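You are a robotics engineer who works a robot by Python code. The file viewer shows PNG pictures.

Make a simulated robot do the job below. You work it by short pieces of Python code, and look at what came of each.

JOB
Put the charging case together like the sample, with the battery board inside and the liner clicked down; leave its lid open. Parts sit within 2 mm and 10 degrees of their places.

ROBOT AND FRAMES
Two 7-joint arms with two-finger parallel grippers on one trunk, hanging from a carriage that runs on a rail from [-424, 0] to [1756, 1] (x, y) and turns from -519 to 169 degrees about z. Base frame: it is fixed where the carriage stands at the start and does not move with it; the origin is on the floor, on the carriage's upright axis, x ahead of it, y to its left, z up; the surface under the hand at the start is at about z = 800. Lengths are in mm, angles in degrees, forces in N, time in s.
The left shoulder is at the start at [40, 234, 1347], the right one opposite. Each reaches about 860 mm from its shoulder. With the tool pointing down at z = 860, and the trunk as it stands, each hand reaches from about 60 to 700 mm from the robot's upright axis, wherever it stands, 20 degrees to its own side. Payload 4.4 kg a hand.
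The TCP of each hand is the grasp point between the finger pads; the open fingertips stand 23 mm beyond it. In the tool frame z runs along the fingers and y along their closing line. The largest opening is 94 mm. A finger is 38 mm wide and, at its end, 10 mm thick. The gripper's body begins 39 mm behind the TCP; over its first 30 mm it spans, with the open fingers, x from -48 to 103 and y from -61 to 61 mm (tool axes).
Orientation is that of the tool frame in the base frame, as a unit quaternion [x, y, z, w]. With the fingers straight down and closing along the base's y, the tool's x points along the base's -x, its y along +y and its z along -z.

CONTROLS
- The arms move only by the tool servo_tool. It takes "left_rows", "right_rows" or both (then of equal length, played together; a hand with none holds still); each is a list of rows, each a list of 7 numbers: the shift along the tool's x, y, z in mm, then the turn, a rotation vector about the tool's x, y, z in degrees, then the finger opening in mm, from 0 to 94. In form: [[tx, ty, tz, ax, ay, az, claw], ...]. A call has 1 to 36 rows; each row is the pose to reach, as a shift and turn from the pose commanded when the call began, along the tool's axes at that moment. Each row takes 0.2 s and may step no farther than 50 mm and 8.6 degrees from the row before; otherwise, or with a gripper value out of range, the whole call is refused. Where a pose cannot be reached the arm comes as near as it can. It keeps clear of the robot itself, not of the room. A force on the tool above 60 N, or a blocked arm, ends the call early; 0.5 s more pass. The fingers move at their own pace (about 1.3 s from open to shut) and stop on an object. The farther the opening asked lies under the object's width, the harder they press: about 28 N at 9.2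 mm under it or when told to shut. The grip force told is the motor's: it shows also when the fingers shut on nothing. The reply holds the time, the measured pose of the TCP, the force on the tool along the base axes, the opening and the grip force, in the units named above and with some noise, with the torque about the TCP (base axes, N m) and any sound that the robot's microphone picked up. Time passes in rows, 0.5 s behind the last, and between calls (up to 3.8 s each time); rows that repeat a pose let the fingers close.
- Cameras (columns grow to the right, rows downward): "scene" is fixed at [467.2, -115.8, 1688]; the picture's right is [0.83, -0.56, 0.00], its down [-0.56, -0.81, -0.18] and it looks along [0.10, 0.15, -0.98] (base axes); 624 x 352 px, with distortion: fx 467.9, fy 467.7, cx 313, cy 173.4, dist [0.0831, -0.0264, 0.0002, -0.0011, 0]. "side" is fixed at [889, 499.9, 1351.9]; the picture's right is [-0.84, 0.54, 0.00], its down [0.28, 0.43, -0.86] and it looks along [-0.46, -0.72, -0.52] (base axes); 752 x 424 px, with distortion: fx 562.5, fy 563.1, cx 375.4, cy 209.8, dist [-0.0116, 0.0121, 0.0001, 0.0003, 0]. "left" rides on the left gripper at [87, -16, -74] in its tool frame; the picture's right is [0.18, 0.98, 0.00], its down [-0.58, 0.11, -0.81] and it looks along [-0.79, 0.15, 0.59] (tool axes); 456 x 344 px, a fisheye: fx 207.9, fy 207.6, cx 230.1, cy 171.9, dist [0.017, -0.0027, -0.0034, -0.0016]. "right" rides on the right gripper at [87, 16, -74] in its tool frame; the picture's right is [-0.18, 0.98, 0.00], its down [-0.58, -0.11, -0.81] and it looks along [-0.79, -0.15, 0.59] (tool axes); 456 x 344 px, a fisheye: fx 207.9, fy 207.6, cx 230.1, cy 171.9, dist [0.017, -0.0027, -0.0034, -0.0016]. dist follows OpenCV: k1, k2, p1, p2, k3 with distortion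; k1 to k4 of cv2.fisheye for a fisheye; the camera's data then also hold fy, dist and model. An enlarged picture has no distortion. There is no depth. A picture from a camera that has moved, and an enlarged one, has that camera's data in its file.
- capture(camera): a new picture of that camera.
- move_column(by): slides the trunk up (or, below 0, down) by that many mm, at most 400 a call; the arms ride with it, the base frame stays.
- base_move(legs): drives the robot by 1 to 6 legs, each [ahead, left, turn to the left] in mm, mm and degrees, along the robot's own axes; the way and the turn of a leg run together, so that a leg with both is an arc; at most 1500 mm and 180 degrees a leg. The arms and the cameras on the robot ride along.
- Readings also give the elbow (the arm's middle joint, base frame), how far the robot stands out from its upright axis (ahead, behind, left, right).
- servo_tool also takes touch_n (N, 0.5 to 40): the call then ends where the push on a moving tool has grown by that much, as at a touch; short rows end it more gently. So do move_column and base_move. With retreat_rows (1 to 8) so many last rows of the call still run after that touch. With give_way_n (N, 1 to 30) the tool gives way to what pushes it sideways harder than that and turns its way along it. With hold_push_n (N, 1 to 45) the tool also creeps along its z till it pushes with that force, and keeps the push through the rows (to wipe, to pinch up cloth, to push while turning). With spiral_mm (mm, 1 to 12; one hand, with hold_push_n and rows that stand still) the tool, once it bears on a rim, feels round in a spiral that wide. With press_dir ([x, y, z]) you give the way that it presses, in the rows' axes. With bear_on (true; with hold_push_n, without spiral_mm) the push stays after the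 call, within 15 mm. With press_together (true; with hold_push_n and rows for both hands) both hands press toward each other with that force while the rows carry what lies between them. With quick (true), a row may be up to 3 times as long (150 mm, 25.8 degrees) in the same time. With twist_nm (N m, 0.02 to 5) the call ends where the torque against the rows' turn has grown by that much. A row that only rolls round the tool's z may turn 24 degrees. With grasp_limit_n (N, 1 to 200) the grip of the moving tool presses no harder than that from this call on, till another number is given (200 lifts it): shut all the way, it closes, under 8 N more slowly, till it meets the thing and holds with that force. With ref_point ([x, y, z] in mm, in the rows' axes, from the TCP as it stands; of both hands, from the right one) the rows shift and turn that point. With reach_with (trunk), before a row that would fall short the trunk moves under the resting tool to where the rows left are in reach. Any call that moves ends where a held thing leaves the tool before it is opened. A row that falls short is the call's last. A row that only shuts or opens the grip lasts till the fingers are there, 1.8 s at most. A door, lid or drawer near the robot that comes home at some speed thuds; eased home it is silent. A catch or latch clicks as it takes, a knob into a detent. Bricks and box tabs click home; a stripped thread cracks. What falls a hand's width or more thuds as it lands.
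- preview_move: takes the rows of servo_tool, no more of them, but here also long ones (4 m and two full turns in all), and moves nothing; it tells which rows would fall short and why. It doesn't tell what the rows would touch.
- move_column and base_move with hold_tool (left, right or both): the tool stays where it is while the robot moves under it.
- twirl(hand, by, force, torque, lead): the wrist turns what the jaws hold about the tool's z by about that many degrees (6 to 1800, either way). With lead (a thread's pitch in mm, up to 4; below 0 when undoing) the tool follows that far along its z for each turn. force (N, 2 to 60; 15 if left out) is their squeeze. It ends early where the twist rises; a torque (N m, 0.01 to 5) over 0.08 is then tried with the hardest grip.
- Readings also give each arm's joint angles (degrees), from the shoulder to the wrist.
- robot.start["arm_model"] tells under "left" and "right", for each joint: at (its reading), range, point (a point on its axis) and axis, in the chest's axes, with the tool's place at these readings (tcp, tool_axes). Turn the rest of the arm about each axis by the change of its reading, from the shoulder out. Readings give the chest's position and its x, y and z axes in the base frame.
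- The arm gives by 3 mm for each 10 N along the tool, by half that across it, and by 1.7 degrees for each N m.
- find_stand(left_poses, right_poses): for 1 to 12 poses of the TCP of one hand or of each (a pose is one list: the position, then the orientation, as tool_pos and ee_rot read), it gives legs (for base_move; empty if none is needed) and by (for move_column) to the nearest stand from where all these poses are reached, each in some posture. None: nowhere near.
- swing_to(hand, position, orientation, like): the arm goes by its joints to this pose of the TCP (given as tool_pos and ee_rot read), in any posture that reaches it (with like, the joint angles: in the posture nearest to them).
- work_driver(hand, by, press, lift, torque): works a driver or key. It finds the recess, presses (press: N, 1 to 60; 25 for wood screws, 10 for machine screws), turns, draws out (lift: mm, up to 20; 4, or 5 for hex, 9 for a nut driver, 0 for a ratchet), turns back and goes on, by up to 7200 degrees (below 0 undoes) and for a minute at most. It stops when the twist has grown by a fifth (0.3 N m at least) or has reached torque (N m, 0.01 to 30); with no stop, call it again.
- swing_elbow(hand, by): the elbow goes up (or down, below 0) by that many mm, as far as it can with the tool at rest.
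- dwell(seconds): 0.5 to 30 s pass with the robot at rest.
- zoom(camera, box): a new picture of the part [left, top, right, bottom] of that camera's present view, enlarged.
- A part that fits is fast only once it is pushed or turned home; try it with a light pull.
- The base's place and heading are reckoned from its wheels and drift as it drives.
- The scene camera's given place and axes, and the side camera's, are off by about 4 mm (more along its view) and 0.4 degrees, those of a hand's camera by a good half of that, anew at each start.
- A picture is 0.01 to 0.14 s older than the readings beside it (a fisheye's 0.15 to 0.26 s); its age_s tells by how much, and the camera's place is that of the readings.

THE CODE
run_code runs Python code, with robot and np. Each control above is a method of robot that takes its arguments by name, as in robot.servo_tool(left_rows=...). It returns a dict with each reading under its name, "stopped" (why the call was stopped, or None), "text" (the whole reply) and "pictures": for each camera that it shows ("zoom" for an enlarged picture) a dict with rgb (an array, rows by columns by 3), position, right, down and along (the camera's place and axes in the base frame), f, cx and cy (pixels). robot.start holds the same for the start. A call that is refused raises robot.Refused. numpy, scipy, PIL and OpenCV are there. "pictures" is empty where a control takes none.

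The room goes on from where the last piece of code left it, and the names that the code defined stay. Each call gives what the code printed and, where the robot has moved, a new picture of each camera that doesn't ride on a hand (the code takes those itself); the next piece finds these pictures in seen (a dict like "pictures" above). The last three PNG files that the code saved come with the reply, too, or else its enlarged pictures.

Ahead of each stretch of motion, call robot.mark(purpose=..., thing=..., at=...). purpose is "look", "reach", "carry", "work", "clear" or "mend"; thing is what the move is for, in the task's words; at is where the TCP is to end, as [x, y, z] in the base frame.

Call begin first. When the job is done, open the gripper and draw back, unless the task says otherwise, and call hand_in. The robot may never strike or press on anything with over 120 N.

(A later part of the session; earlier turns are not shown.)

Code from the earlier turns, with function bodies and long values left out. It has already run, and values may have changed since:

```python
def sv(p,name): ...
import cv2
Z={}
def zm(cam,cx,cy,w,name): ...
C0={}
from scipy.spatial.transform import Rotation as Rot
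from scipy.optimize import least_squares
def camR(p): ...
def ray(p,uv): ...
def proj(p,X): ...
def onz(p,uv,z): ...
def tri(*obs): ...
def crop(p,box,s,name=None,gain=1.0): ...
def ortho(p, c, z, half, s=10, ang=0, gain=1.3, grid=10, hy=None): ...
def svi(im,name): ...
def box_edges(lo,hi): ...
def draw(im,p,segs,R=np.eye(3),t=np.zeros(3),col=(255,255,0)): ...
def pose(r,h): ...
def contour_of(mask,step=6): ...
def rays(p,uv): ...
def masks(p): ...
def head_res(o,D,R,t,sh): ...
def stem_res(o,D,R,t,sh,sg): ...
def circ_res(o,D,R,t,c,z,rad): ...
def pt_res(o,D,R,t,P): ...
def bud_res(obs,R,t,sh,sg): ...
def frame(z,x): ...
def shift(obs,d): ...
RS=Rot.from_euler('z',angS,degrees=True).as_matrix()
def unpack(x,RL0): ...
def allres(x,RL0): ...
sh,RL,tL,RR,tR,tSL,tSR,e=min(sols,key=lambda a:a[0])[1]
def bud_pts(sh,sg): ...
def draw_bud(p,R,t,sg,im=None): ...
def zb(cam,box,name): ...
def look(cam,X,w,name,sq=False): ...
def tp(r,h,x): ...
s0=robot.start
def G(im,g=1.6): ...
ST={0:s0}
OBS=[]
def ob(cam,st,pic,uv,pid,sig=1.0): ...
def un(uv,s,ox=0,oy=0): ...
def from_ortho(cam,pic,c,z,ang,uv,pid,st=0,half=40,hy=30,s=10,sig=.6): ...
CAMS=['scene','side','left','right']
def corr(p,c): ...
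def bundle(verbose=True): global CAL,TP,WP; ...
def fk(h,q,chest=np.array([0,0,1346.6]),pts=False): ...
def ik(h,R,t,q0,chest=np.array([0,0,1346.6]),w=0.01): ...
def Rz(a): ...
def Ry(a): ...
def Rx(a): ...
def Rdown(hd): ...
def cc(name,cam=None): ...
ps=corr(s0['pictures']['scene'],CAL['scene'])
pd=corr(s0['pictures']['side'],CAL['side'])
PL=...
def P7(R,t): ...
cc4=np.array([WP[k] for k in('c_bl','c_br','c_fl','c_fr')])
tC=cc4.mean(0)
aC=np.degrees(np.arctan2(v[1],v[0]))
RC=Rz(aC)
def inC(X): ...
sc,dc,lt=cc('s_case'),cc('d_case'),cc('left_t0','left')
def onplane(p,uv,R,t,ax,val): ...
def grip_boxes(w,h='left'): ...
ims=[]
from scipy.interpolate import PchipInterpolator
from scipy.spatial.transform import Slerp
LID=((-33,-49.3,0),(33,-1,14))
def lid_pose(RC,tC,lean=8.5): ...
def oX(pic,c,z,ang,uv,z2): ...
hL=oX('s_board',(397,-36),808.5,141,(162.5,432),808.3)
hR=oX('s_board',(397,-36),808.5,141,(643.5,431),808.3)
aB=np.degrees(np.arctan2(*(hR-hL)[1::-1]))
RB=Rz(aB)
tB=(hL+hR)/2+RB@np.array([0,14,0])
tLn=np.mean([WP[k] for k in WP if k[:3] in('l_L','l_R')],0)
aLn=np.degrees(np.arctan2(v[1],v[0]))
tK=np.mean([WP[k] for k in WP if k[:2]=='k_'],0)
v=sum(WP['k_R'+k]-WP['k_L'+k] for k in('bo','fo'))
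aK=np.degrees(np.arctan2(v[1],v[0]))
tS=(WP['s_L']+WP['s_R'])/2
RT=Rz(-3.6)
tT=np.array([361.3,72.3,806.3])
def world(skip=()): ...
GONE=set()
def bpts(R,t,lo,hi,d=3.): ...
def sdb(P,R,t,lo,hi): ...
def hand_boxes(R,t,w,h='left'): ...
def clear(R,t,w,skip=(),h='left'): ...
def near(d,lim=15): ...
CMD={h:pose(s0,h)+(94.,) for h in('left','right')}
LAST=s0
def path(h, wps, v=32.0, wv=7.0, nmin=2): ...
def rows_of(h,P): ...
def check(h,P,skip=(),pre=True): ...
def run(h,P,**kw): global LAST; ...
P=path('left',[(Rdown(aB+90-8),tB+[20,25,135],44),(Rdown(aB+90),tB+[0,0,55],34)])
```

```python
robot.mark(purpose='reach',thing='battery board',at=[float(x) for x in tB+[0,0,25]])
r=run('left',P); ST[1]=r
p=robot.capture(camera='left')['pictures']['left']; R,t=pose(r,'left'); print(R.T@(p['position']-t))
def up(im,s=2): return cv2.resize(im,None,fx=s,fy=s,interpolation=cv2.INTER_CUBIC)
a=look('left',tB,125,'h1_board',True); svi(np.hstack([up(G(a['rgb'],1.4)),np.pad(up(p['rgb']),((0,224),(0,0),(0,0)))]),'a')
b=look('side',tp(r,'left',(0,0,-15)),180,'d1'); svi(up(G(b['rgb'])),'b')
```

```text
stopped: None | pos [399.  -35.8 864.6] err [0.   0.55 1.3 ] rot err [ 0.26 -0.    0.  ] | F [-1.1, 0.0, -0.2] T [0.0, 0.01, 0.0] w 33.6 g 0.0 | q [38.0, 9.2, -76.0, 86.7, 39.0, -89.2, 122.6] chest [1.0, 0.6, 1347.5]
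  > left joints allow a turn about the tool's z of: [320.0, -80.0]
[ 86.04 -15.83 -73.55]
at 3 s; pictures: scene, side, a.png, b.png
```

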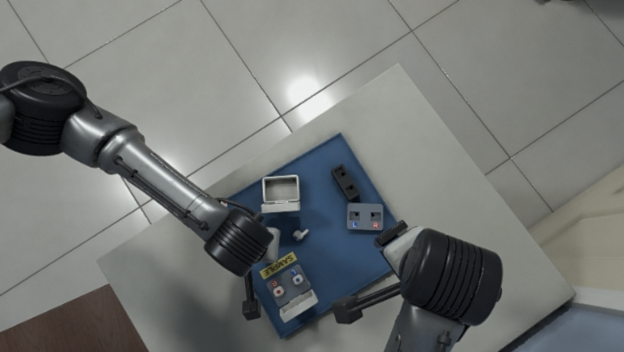

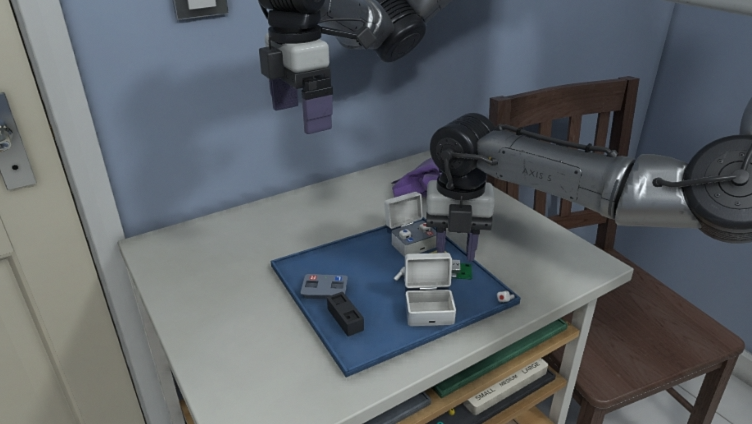

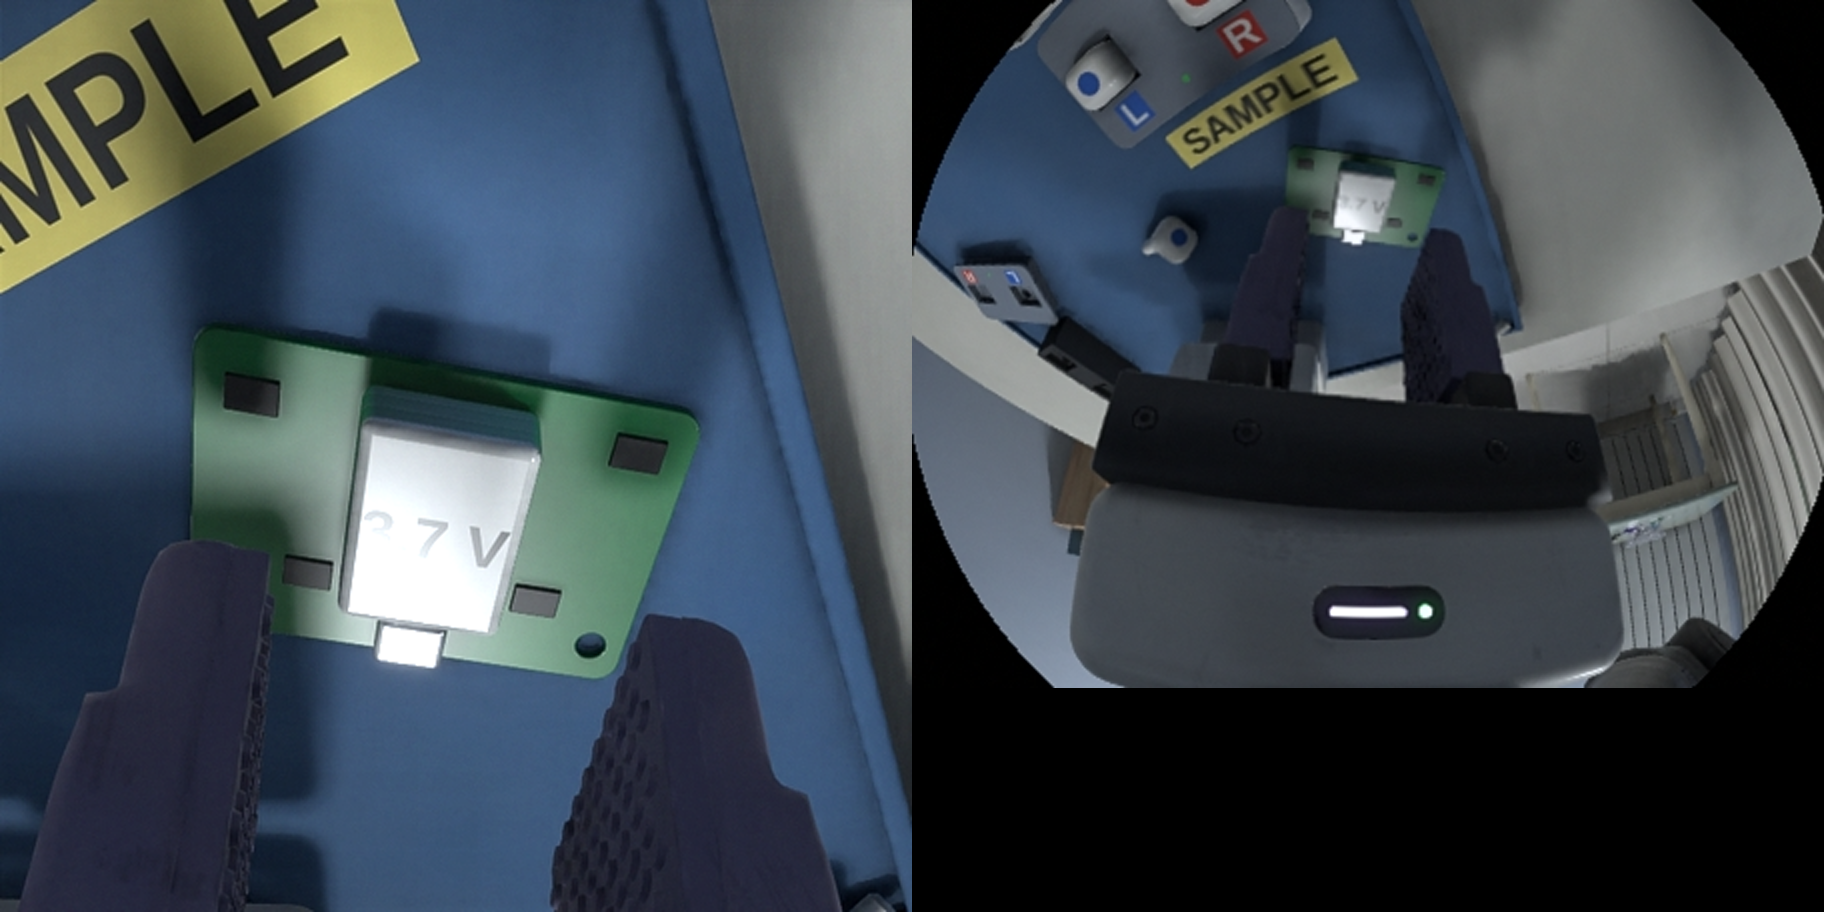

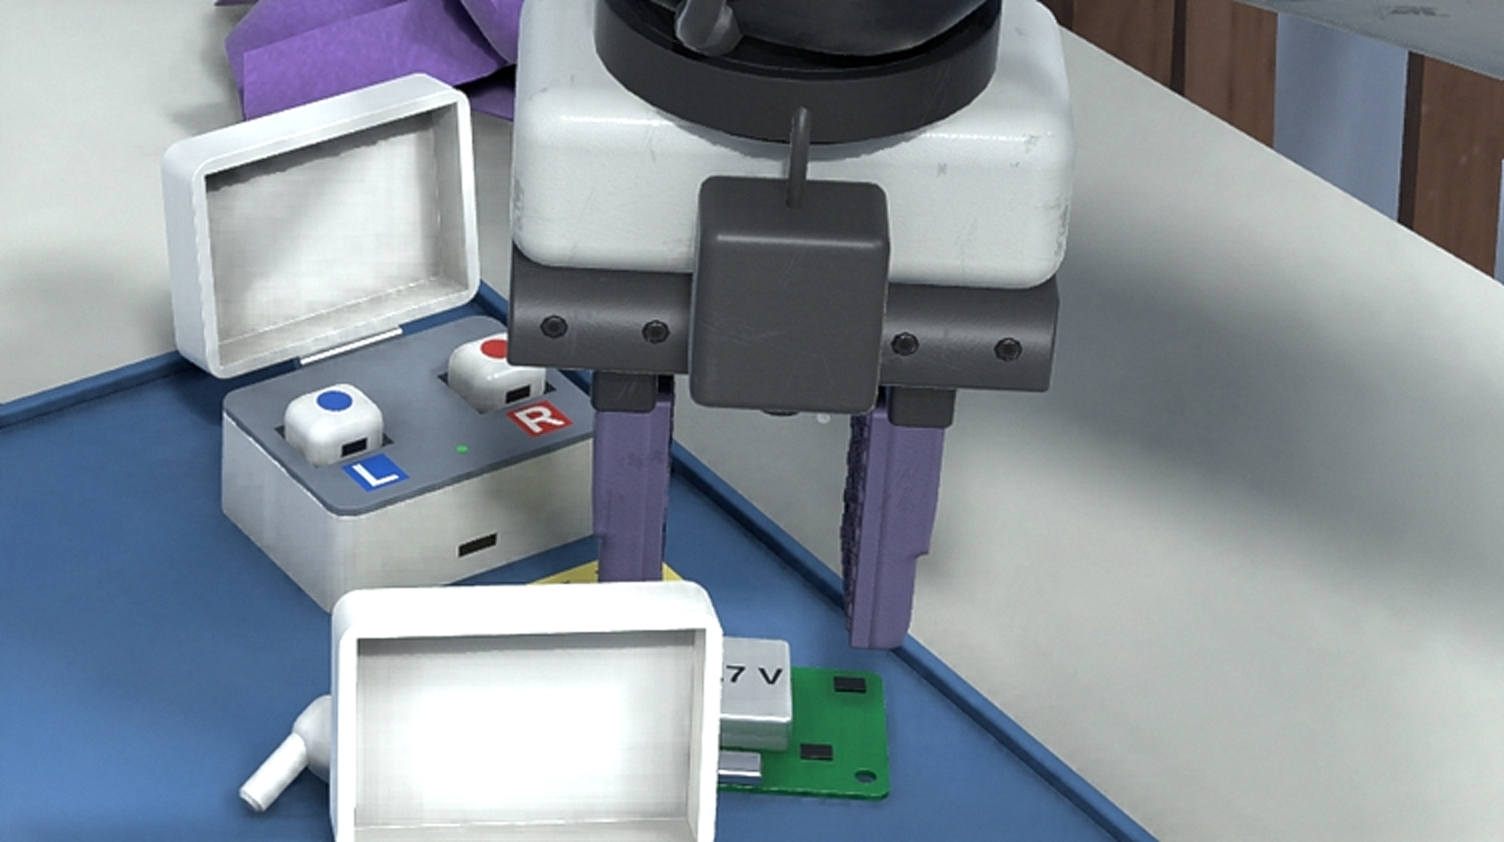

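```python
print(r['text'])
x=robot.preview_move(left_rows=[[0,0,1,0,0,0,34]]); print(x.keys())
for i in range(2):
    q=robot.capture(camera='right')['pictures']['right']; print(q['position'],np.round(q['along']*1000,1),C0['right']['position'],np.round(C0['right']['along']*1000,1))
for st,pp in [(0,C0['left']),(1,p)]:
    R,t=pose(ST[st],'left'); print(np.round((camR(pp)@R).ravel()*1000,1))
a=look('left',WP['s_led'],100,'h1_s',True); b=look('left',tL+[2.7,.5,0],76,'h1_L',True); c=look('left',tLn,70,'h1_l',True)
svi(np.hstack([up(G(a['rgb'],1.4)),up(G(c['rgb'],1.4))]),'a'); svi(up(G(b['rgb'],1.4)),'b')
```

```text
t: 3.4
left_tool_pos: [399.0, -35.8, 864.6]
left_ee_rot: [-0.433, 0.901, 0.002, 0.001]
left_ft_force: [-1.1, 0.0, -0.2]
left_torque: [0.0, 0.01, 0.0]
left_width: 33.6
left_grasp_force: 0.0
left_joint angles: [38.0, 9.2, -76.0, 86.7, 39.0, -89.2, 122.6]
left_elbow: [277.3, 267.6, 1055.7]
right_tool_pos: [569.1, -198.5, 1068.8]
right_ee_rot: [0.0, 1.0, -0.001, 0.0]
right_ft_force: [0.6, -0.4, -0.7]
right_torque: [0.0, -0.02, 0.02]
right_width: 94.2
right_grasp_force: 0.0
right_joint angles: [44.9, 21.9, -34.7, 89.6, 43.1, -115.1, 35.5]
right_elbow: [309.0, -357.9, 1112.3]
left joints allow a turn about the tool's z of: [320.0, -80.0]
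trunk travel left (down, up): [-484.0, 286.0]
robot x, y, heading: [1.9, -0.9, -0.3]
stands out: [623.0, 94.0, 334.0, 438.0]
chest position: [1.0, 0.6, 1347.5]
chest axes: [[1.0, 0.0, -0.0001], [0.0, 1.0, 0.0], [0.0001, 0.0, 1.0]]
dict_keys(['stopped', 'text', 'every row is in reach', 'pictures'])
[ 481.1 -182.9 1143.8] [ 792.4 -146.7 -592.1] [ 481.2 -182.9 1143.9] [ 792.4 -146.6 -592. ]
[ 481.1 -182.9 1143.8] [ 792.4 -146.7 -592.1] [ 481.2 -182.9 1143.9] [ 792.4 -146.6 -592. ]
[ 185.5  982.6    0.3 -582.6  110.2 -805.3 -791.3  149.2  592.9]
[ 184.   982.9   -2.5 -582.4  106.9 -805.9 -791.8  149.7  592.1]
at 3 s; pictures: scene, side, a.png, b.png
```

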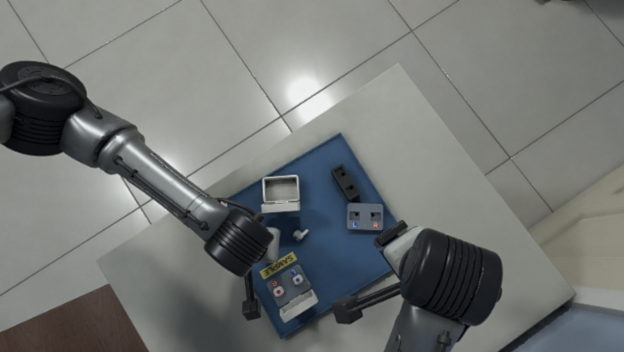

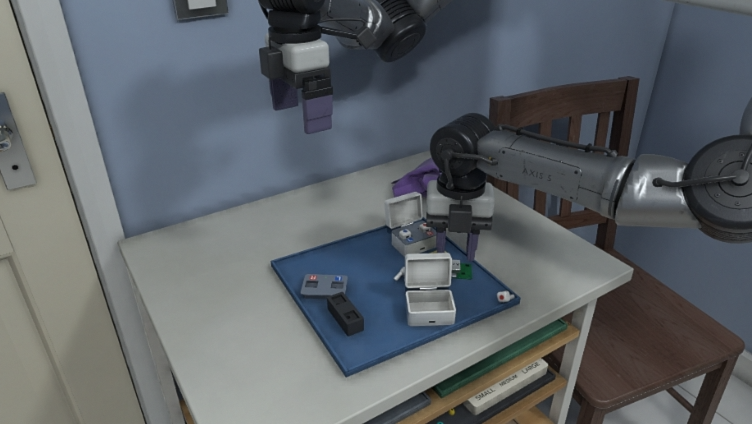

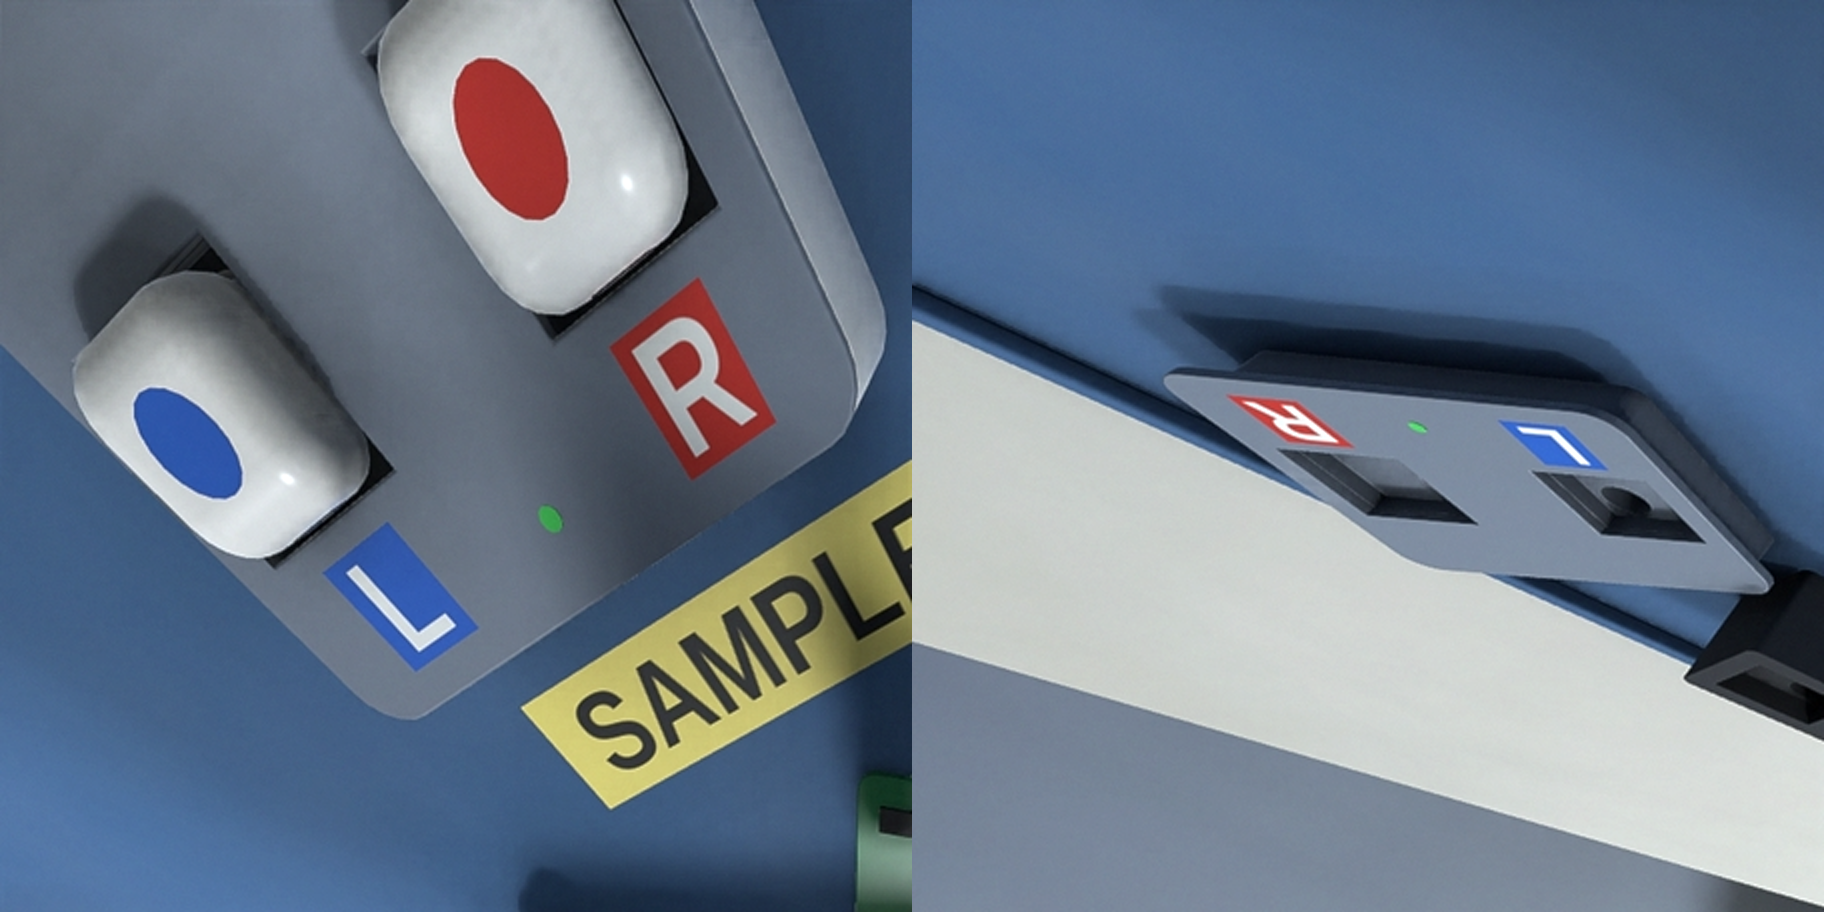

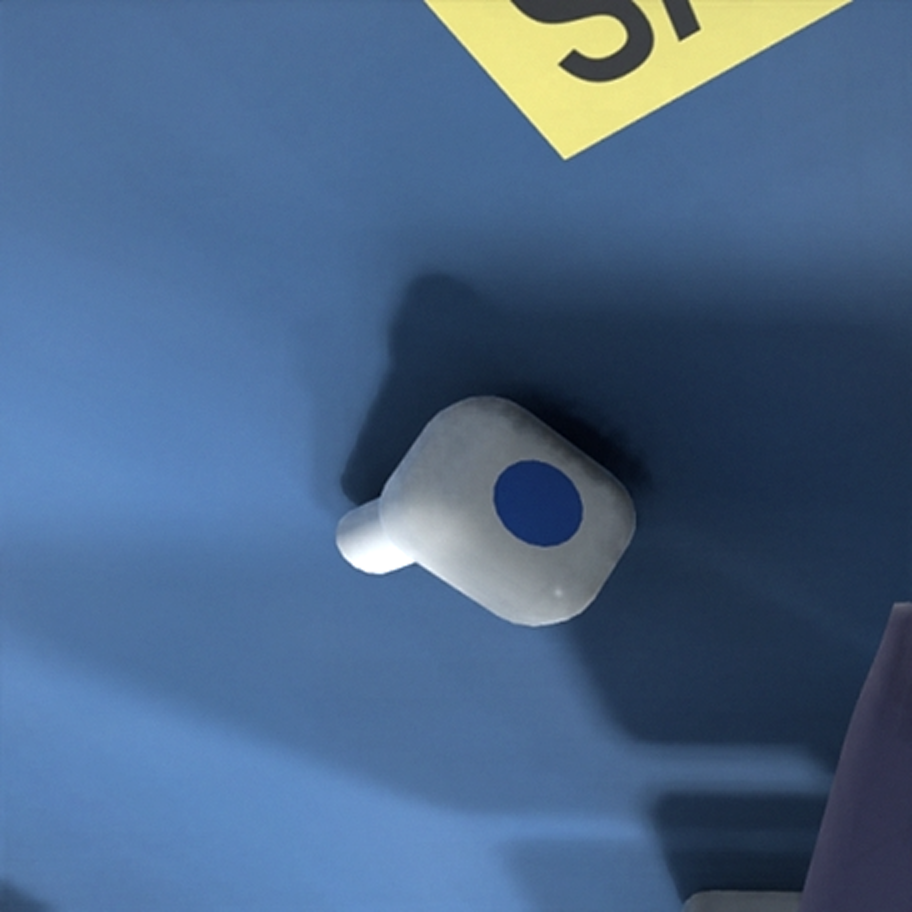

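```python
HC={(0,'left'):C0['left'],(0,'right'):C0['right'],(1,'left'):p}
MROT={h:camR(C0[h])@pose(s0,h)[0] for h in('left','right')}; MPOS={'left':np.array([87,-16,-74.]),'right':np.array([87,16,-74.])}
for pid,uv in [('b_hR',(590,645)),('b_c1',(638.5,454.5)),('b_c2',(535,602)),('b_c3',(251.5,395.5)),('b_c4',(308,574.5)),('y1',(419,61)),(('T','left','pad',1,-1),(267,553)),(('T','left','pad',1,1),(646,617))]: ob('left',1,'h1_board',un(uv,2),pid,.8)
from_ortho('scene','s_board',(397,-36),808.5,141,(183,161),'b_c3');from_ortho('scene','s_board',(397,-36),808.5,141,(263.5,381),'b_c4')
ob('scene',0,'s_board',(219,292.5),'y1',.7);ob('scene',0,'s_board',(416.5,173.5),'y2',.7);ob('scene',0,'s_board',(442,218),'y3',.7)
for pid,uv in [('s_led',(550.5,519)),('s_L',(188.5,443)),('s_R',(511,139.5)),('y2',(611,808)),('y3',(521,707))]: ob('left',1,'h1_s',un(uv,2),pid,.8)
for pid,uv in [('l_led',(1417.5,427.5)),('l_Lfi',(1533,471)),('l_Lbo',(1706,543)),('l_Lbi',(1602,533)),('l_Rbi',(1479,524)),('l_Rfo',(1278,449))]: ob('left',1,'h1_l',un(uv,2,456),pid,.8)
for pid,uv in [(('T','left','s2',-1,-1),(553,326)),(('T','left','s1',-1,-1),(655,331)),(('T','left','s1',-1,1),(904,343.5)),(('T','left','s2',-1,1),(1008,349)),(('T','left','pad',-1,1),(851,645))]: ob('side',1,'d1',un(uv,2),pid,.7)
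def tool_from_cam(p,h,off=None):
    R=camR(p).T@MROT[h]; t=p['position']-R@MPOS[h]
    off=TOFF[h] if off is None else off
    return R@Rot.from_rotvec(np.radians(off[3:])).as_matrix(),t+R@off[:3]
MOVED=set()  # stations after the drive
def rv(v): return Rot.from_rotvec(np.radians(v)).as_matrix()
def bundle(src='cam',verbose=True,sS=(.15,.03)):
    global CAL,WP,TP,TOFF,DRIFT
    names=sorted({o[4] for o in OBS if isinstance(o[4],str)})
    X0=np.array([tri(*[(o[2],o[3]) for o in OBS if o[4]==n])[0] for n in names])
    sts=sorted({(o[1],o[0]) for o in OBS if o[0] in('left','right')}|{(o[1],o[4][1]) for o in OBS if not isinstance(o[4],str)})
    T0=np.array([18.7,0.5,22.7,26,22,40,-48]); TS=np.array([.2,.3,.2,5,5,5,5])
    NOM={k:(tool_from_cam(HC[k],k[1],np.zeros(6)) if src=='cam' else pose(ST[k[0]],k[1])) for k in sts}
    FX={c:(camR(s0['pictures'][c]),s0['pictures'][c]['position']) for c in('scene','side')}
    def f(x,rep=False):
        cal=dict(zip(CAMS,x[:24].reshape(4,6))); T=x[24:31]; to={'left':x[31:37],'right':x[37:43]}; dr=x[43:46]; n=46+6*len(sts); dS=dict(zip(sts,x[46:n].reshape(-1,6))); W=dict(zip(names,x[n:].reshape(-1,3))); out=[]
        cm={c:(rv(cal[c][3:]).T@M,o+M.T@cal[c][:3]) for c,(M,o) in FX.items()}; tl={}
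        for k in sts:
            h=k[1]; R,t=NOM[k]; R=rv(dS[k][3:])@R; t=t+dS[k][:3]
            if k[0] in MOVED: D=Rz(dr[2]); R=D@R; t=D@(t-[500,0,0])+[500+dr[0],dr[1],0]
            M=MROT[h]@R.T; cm[k]=(rv(cal[h][3:]).T@M,t+R@MPOS[h]+M.T@cal[h][:3]); tl[k]=(R@rv(to[h][3:]),t+R@to[h][:3])
        for cam,st,p,uv,pid,sig in OBS:
            M,o=cm[cam] if cam in cm else cm[(st,cam)]
            if isinstance(pid,str): X=W[pid]
            else:
                _,h,k,sx,sy=pid; w=ST[st][h+'_width']
                loc=(sx*T[0],sy*(w/2+T[1]),T[2]) if k=='pad' else (sx*T[3],sy*T[4 if k=='s1' else 5],T[6])
                X=tl[(st,h)][0]@loc+tl[(st,h)][1]
            c=M@(X-o); e=(p['f']*c[:2]/c[2]+[p['cx'],p['cy']]-uv)/sig; out.append(e)
            if rep and np.abs(e).max()>2.5: print('  res',cam,st,pid,e*sig)
        pr=[cal[c]/(np.array([3,3,5,.3,.3,.3])*(1 if c in('scene','side') else .55)) for c in CAMS]+[(T-T0)/TS,dr/[5,5,1]]+[d/np.repeat(sS,3) for d in dS.values()]+[d/np.repeat([.6,.15] if src=='cam' else [.05,.02],3) for d in to.values()]
        if rep: return cal,T,dS,W,to,dr
        return np.concatenate(out+pr)
    s=least_squares(f,np.r_[np.zeros(24),T0,np.zeros(15+6*len(sts)),X0.ravel()],loss='soft_l1',f_scale=2,x_scale='jac')
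    CAL,TP,dS,WP,TOFF,DRIFT=f(s.x,True); sd=np.sqrt(np.diag(np.linalg.inv(s.jac.T@s.jac)))
    print(src,'cost',round(s.cost,1),len(s.fun),'T',TP,'toff',TOFF,'drift',DRIFT)
    for c in CAMS: print(c,CAL[c])
    for k in dS: print(k,dS[k])
    for i,n in enumerate(names):
        if n in('b_hR','c_fl','l_led','s_led','y2'): print(n,WP[n],sd[46+6*len(sts)+3*i:][:3])
bundle('read');bundle('cam')
R,t=tool_from_cam(p,'left'); print(t,np.degrees(Rot.from_matrix(R@CMD['left'][0].T).as_rotvec()))
```

```text
res left 0 l_Lfi [0.16 2.15]
read cost 72.5 322 T [ 18.74   1.22  22.72  27.05  21.74  39.6  -48.98] toff {'left': array([-0.  , -0.  ,  0.  , -0.01,  0.01,  0.01]), 'right': array([ 0.  , -0.01,  0.  ,  0.  , -0.  , -0.  ])} drift [-0.  0.  0.]
scene [-0.19 -0.86  1.47  0.03  0.1  -0.32]
side [-0.91 -1.25 -0.04 -0.2  -0.1  -0.13]
left [ 3.45 -0.39 -3.01 -0.15  0.05  0.04]
right [ 0.35  0.53 -1.31 -0.3  -0.28 -0.06]
(0, 'left') [-0.1   0.07 -0.03  0.02  0.01  0.01]
(0, 'right') [-0.01 -0.09 -0.   -0.01 -0.01 -0.  ]
(1, 'left') [ 0.1   0.03  0.03 -0.01  0.02 -0.03]
b_hR [388.49 -10.92 807.48] [0.26 0.25 0.35]
c_fl [528.91  27.02 830.05] [0.28 0.29 0.42]
l_led [ 583.76 -118.76  817.07] [0.24 0.24 0.35]
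s_led [ 409.36 -111.7   832.31] [0.21 0.2  0.33]
y2 [446.37 -82.78 805.62] [0.29 0.24 0.6 ]
  res left 0 l_Lfi [0.18 2.16]
cam cost 68.1 322 T [ 18.79   1.36  22.73  27.19  21.87  39.83 -49.2 ] toff {'left': array([-0.13,  0.67, -0.41, -0.05,  0.21, -0.01]), 'right': array([-0.54,  0.17,  0.74, -0.12, -0.01, -0.07])} drift [-0. -0.  0.]
scene [ 0.22 -0.72 -0.88  0.13  0.03 -0.27]
side [ 0.79 -1.4  -3.65 -0.23 -0.17 -0.13]
left [ 4.01  0.22 -3.65 -0.15  0.08  0.02]
right [ 0.29  0.1  -1.07 -0.42 -0.1   0.06]
(0, 'left') [ 0.06 -0.01 -0.05  0.02 -0.01  0.02]
(0, 'right') [ 0.03  0.01 -0.04  0.   -0.01 -0.  ]
(1, 'left') [-0.09 -0.01  0.09 -0.02 -0.   -0.02]
b_hR [388.24  -9.37 807.5 ] [0.54 0.52 0.6 ]
c_fl [528.95  28.58 830.01] [0.5  0.52 0.65]
l_led [ 583.98 -117.76  816.82] [0.44 0.42 0.61]
s_led [ 409.13 -110.57  832.23] [0.48 0.45 0.57]
y2 [446.2  -81.52 805.54] [0.5  0.47 0.77]
[399.   -34.33 864.65] [ 0.26  0.28 -0.08]
at 3 s; pictures: none, as the robot has not moved
```

```python
def corr(p,c):
    q=dict(p); M=camR(p); q['position']=np.array(p['position'])+M.T@c[:3]; q['right'],q['down'],q['along']=rv(c[3:6]).T@M
    if len(c)>6:
        q['cx']=p['cx']+p['f']*c[7]/100; q['cy']=p['cy']+p['f']*c[8]/100; q['f']=p['f']*(1+c[6]/100)
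        if 'fy' in p: q['fy']=p['fy']*(1+c[6]/100)
    return q
def bundle(src='cam',sS=(.7,.15)):
    global CAL,WP,TP,TOFF,DRIFT,TL,CM
    names=sorted({o[4] for o in OBS if isinstance(o[4],str)})
    X0=np.array([tri(*[(o[2],o[3]) for o in OBS if o[4]==n])[0] for n in names])
    sts=sorted({(o[1],o[0]) for o in OBS if o[0] in('left','right')}|{(o[1],o[4][1]) for o in OBS if not isinstance(o[4],str)})
    T0=np.array([18.7,0.5,22.7,26,22,40,-48]); TS=np.array([.2,.3,.2,5,5,5,5])
    NOM={k:(tool_from_cam(HC[k],k[1],np.zeros(6)) if src=='cam' else pose(ST[k[0]],k[1])) for k in sts}
    FX={c:(camR(s0['pictures'][c]),s0['pictures'][c]['position']) for c in('scene','side')}
    def f(x,rep=False):
        cal=dict(zip(CAMS,x[:36].reshape(4,9))); T=x[36:43]; dr=x[43:46]; n=46+7*len(sts); dS=dict(zip(sts,x[46:n].reshape(-1,7))); W=dict(zip(names,x[n:].reshape(-1,3))); out=[]
        cm={c:(rv(cal[c][3:6]).T@M,o+M.T@cal[c][:3]) for c,(M,o) in FX.items()}; tl={}
        for k in sts:
            h=k[1]; R,t=NOM[k]; R=rv(dS[k][3:6])@R; t=t+dS[k][:3]
            if k[0] in MOVED: D=Rz(dr[2]); R=D@R; t=D@(t-[500,0,0])+[500+dr[0],dr[1],0]
            M=MROT[h]@R.T; cm[k]=(rv(cal[h][3:6]).T@M,t+R@MPOS[h]+M.T@cal[h][:3]); tl[k]=(R,t)
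        for cam,st,p,uv,pid,sig in OBS:
            M,o=cm[cam] if cam in cm else cm[(st,cam)]
            if isinstance(pid,str): X=W[pid]
            else:
                _,h,k,sx,sy=pid; w=ST[st][h+'_width']+dS[(st,h)][6]
                loc=(sx*T[0],sy*(w/2+T[1]),T[2]) if k=='pad' else (sx*T[3],sy*T[4 if k=='s1' else 5],T[6])
                X=tl[(st,h)][0]@loc+tl[(st,h)][1]
            c=M@(X-o); e=(p['f']*(c[:2]/c[2]*(1+cal[cam][6]/100)+cal[cam][7:]/100)+[p['cx'],p['cy']]-uv)/sig; out.append(e)
            if rep and np.abs(e).max()>2.2: print('  res',cam,st,pid,e*sig)
        pr=[cal[c]/np.r_[np.array([3,3,5,.3,.3,.3])*(1 if c in('scene','side') else .55),.4,.3,.3] for c in CAMS]+[(T-T0)/TS,dr/[5,5,1]]+[d/np.r_[np.repeat(sS,3),.4] for d in dS.values()]
        if rep: return cal,T,dS,W,dr,tl,cm
        return np.concatenate(out+pr)
    s=least_squares(f,np.r_[np.zeros(36),T0,np.zeros(3+7*len(sts)),X0.ravel()],loss='soft_l1',f_scale=2,x_scale='jac')
    CAL,TP,dS,WP,DRIFT,TL,CM=f(s.x,True); TOFF={'left':np.zeros(6),'right':np.zeros(6)}
    print(src,'cost',round(s.cost,1),len(s.fun),'T',TP,'drift',DRIFT)
    for c in CAMS: print(c,CAL[c])
    for k in dS: print(k,dS[k],'true-read',TL[k][1]-ST[k[0]][k[1]+'_tool_pos'])
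def parts():
    global tB,aB,RB,tC,aC,RC,tLn,aLn,tK,aK
    z=(WP['b_hR'][2]+np.mean([WP['b_c%d'%i][2] for i in(1,2,3,4)])-.8)/2
    hL=oX('s_board',(397,-36),808.5,141,(162.5,432),z);hR=oX('s_board',(397,-36),808.5,141,(643.5,431),z)
    aB=np.degrees(np.arctan2(*(hR-hL)[1::-1])); RB=Rz(aB); tB=(hL+hR)/2+RB@np.array([0,14,0]); print('board',tB,aB,np.linalg.norm(hR-hL))
    c4=np.array([WP[k] for k in('c_bl','c_br','c_fl','c_fr')]); tC=c4.mean(0); v=c4[1]-c4[0]+c4[3]-c4[2]; aC=np.degrees(np.arctan2(v[1],v[0])); RC=Rz(aC); print('case',tC,aC)
    tLn=np.mean([WP[k] for k in WP if k[:3] in('l_L','l_R')],0); v=sum(WP['l_R'+k]-WP['l_L'+k] for k in('bo','fo')); aLn=np.degrees(np.arctan2(v[1],v[0])); print('liner',tLn,aLn)
    tK=np.mean([WP[k] for k in WP if k[:2]=='k_'],0); v=sum(WP['k_R'+k]-WP['k_L'+k] for k in('bo','fo')); aK=np.degrees(np.arctan2(v[1],v[0])); print('block',tK,aK,'label z',[round(WP['y%d'%i][2],2) for i in(1,2,3)])
def dR(A,B): return np.degrees(Rot.from_matrix(A@B.T).as_rotvec())
for src in('read','cam'):
    bundle(src); parts(); R,t=TL[(1,'left')]; print('tool in board',RB.T@(t-tB),dR(R,Rdown(aB+90)))
```

```text
res left 0 l_Lfi [0.12 2.11]
  res right 0 l_Rbi [0.36 1.81]
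read cost 52.5 325 T [ 18.71   1.08  22.71  26.91  21.69  39.53 -48.71] drift [0. 0. 0.]
scene [ 0.7  -0.88  1.73  0.08  0.04 -0.26  0.03 -0.03 -0.07]
side [-0.46 -0.57 -1.29 -0.04 -0.12 -0.07  0.2   0.03 -0.2 ]
left [ 3.22 -0.73 -2.45 -0.02 -0.04 -0.07 -0.22 -0.43 -0.54]
right [ 0.28  0.41 -1.11 -0.15 -0.19 -0.04  0.21  0.05 -0.28]
(0, 'left') [-0.37  0.16 -0.36  0.11 -0.04  0.08  0.1 ] true-read [-0.37  0.16 -0.36]
(0, 'right') [-0.25 -0.48  0.03  0.03 -0.08 -0.02 -0.05] true-read [-0.25 -0.48  0.03]
(1, 'left') [ 0.55  0.29  0.31 -0.14  0.24 -0.15  0.36] true-read [0.55 0.29 0.31]
board [398.96 -36.61 807.76] 141.3743852677866 48.02294543450197
case [492.65  23.93 830.22] 149.99229906593447
liner [ 593.93 -104.85  817.05] -35.910315215349485
block [600.03 -31.97 828.08] -93.43902583334999 label z [np.float64(807.08), np.float64(805.86), np.float64(806.02)]
tool in board [ 0.23 -1.23 57.15] [ 0.11  0.24 -0.19]
  res left 0 l_Lfi [0.13 2.1 ]
  res right 0 l_Rbi [0.37 1.8 ]
cam cost 52.7 325 T [ 18.76   1.18  22.72  26.98  21.75  39.64 -48.88] drift [-0.  0.  0.]
scene [ 0.18 -1.08  0.27  0.11  0.06 -0.21 -0.05 -0.   -0.06]
side [ 0.14 -0.86 -3.77 -0.04 -0.13 -0.    0.17  0.01 -0.23]
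left [ 3.25 -0.7  -2.78 -0.02 -0.06 -0.08 -0.23 -0.44 -0.55]
right [ 0.25  0.4  -1.45 -0.18 -0.2  -0.02  0.21 -0.   -0.3 ]
(0, 'left') [ 0.01 -0.26 -0.32  0.09 -0.07  0.05  0.14] true-read [-0.35  1.64  0.55]
(0, 'right') [ 0.23  0.02 -0.4   0.07 -0.13 -0.03 -0.  ] true-read [-0.77 -0.62  0.63]
(1, 'left') [-0.29  0.16  0.69 -0.28  0.11 -0.11  0.28] true-read [0.15 1.11 0.33]
board [398.6  -35.78 807.67] 141.32198200064576 48.146975157056985
case [492.53  24.8  830.24] 149.93629514867786
liner [ 593.97 -104.42  817.13] -35.953352307897674
block [600.13 -31.34 828.18] -93.4800119438486 label z [np.float64(806.99), np.float64(805.82), np.float64(805.98)]
tool in board [ 0.26 -1.2  57.26] [ 0.11  0.22 -0.18]
at 3 s; pictures: none, as the robot has not moved
```

```python
import io,contextlib
with contextlib.redirect_stdout(io.StringIO()): bundle('read'); parts()
OFF={}
def setoff(h,R,t): OFF[h]=(CMD[h][0]@R.T,CMD[h][1]-t); print('cmd-true',OFF[h][1],dR(CMD[h][0],R))
def W_(R,t,w,h='left'): return (OFF[h][0]@R,np.array(t,float)+OFF[h][1],w)
setoff('left',*TL[(1,'left')])
P=path('left',[W_(Rdown(aB+90),tB+[0,0,25.3],30)],v=15)
r=run('left',P+[P[-1][:2]+(0.,)],grasp_limit_n=16); ST[2]=r
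HC[(2,'left')]=robot.capture(camera='left')['pictures']['left']
a=look('left',tB,125,'h2_board',True); svi(up(G(a['rgb'],1.4)),'a')
b=look('side',tp(r,'left',(0,0,-15)),150,'d2'); svi(up(G(b['rgb'])),'b')
```

```text
cmd-true [-0.55 -0.84 -1.61] [-0.11 -0.24  0.15]
stopped: None | pos [396.4 -36.6 833.5] err [-2.01  0.85  2.05] rot err [0.27 0.18 0.06] | F [0.6, 0.1, -0.2] T [0.02, -0.03, 0.01] w 19.2 g 16.5 | q [36.1, 8.2, -76.5, 81.9, 37.0, -84.9, 121.1] chest [1.0, 0.6, 1347.4]
  > left joints allow a turn about the tool's z of: [320.0, -80.0]
at 6 s; pictures: scene, side, a.png, b.png
```

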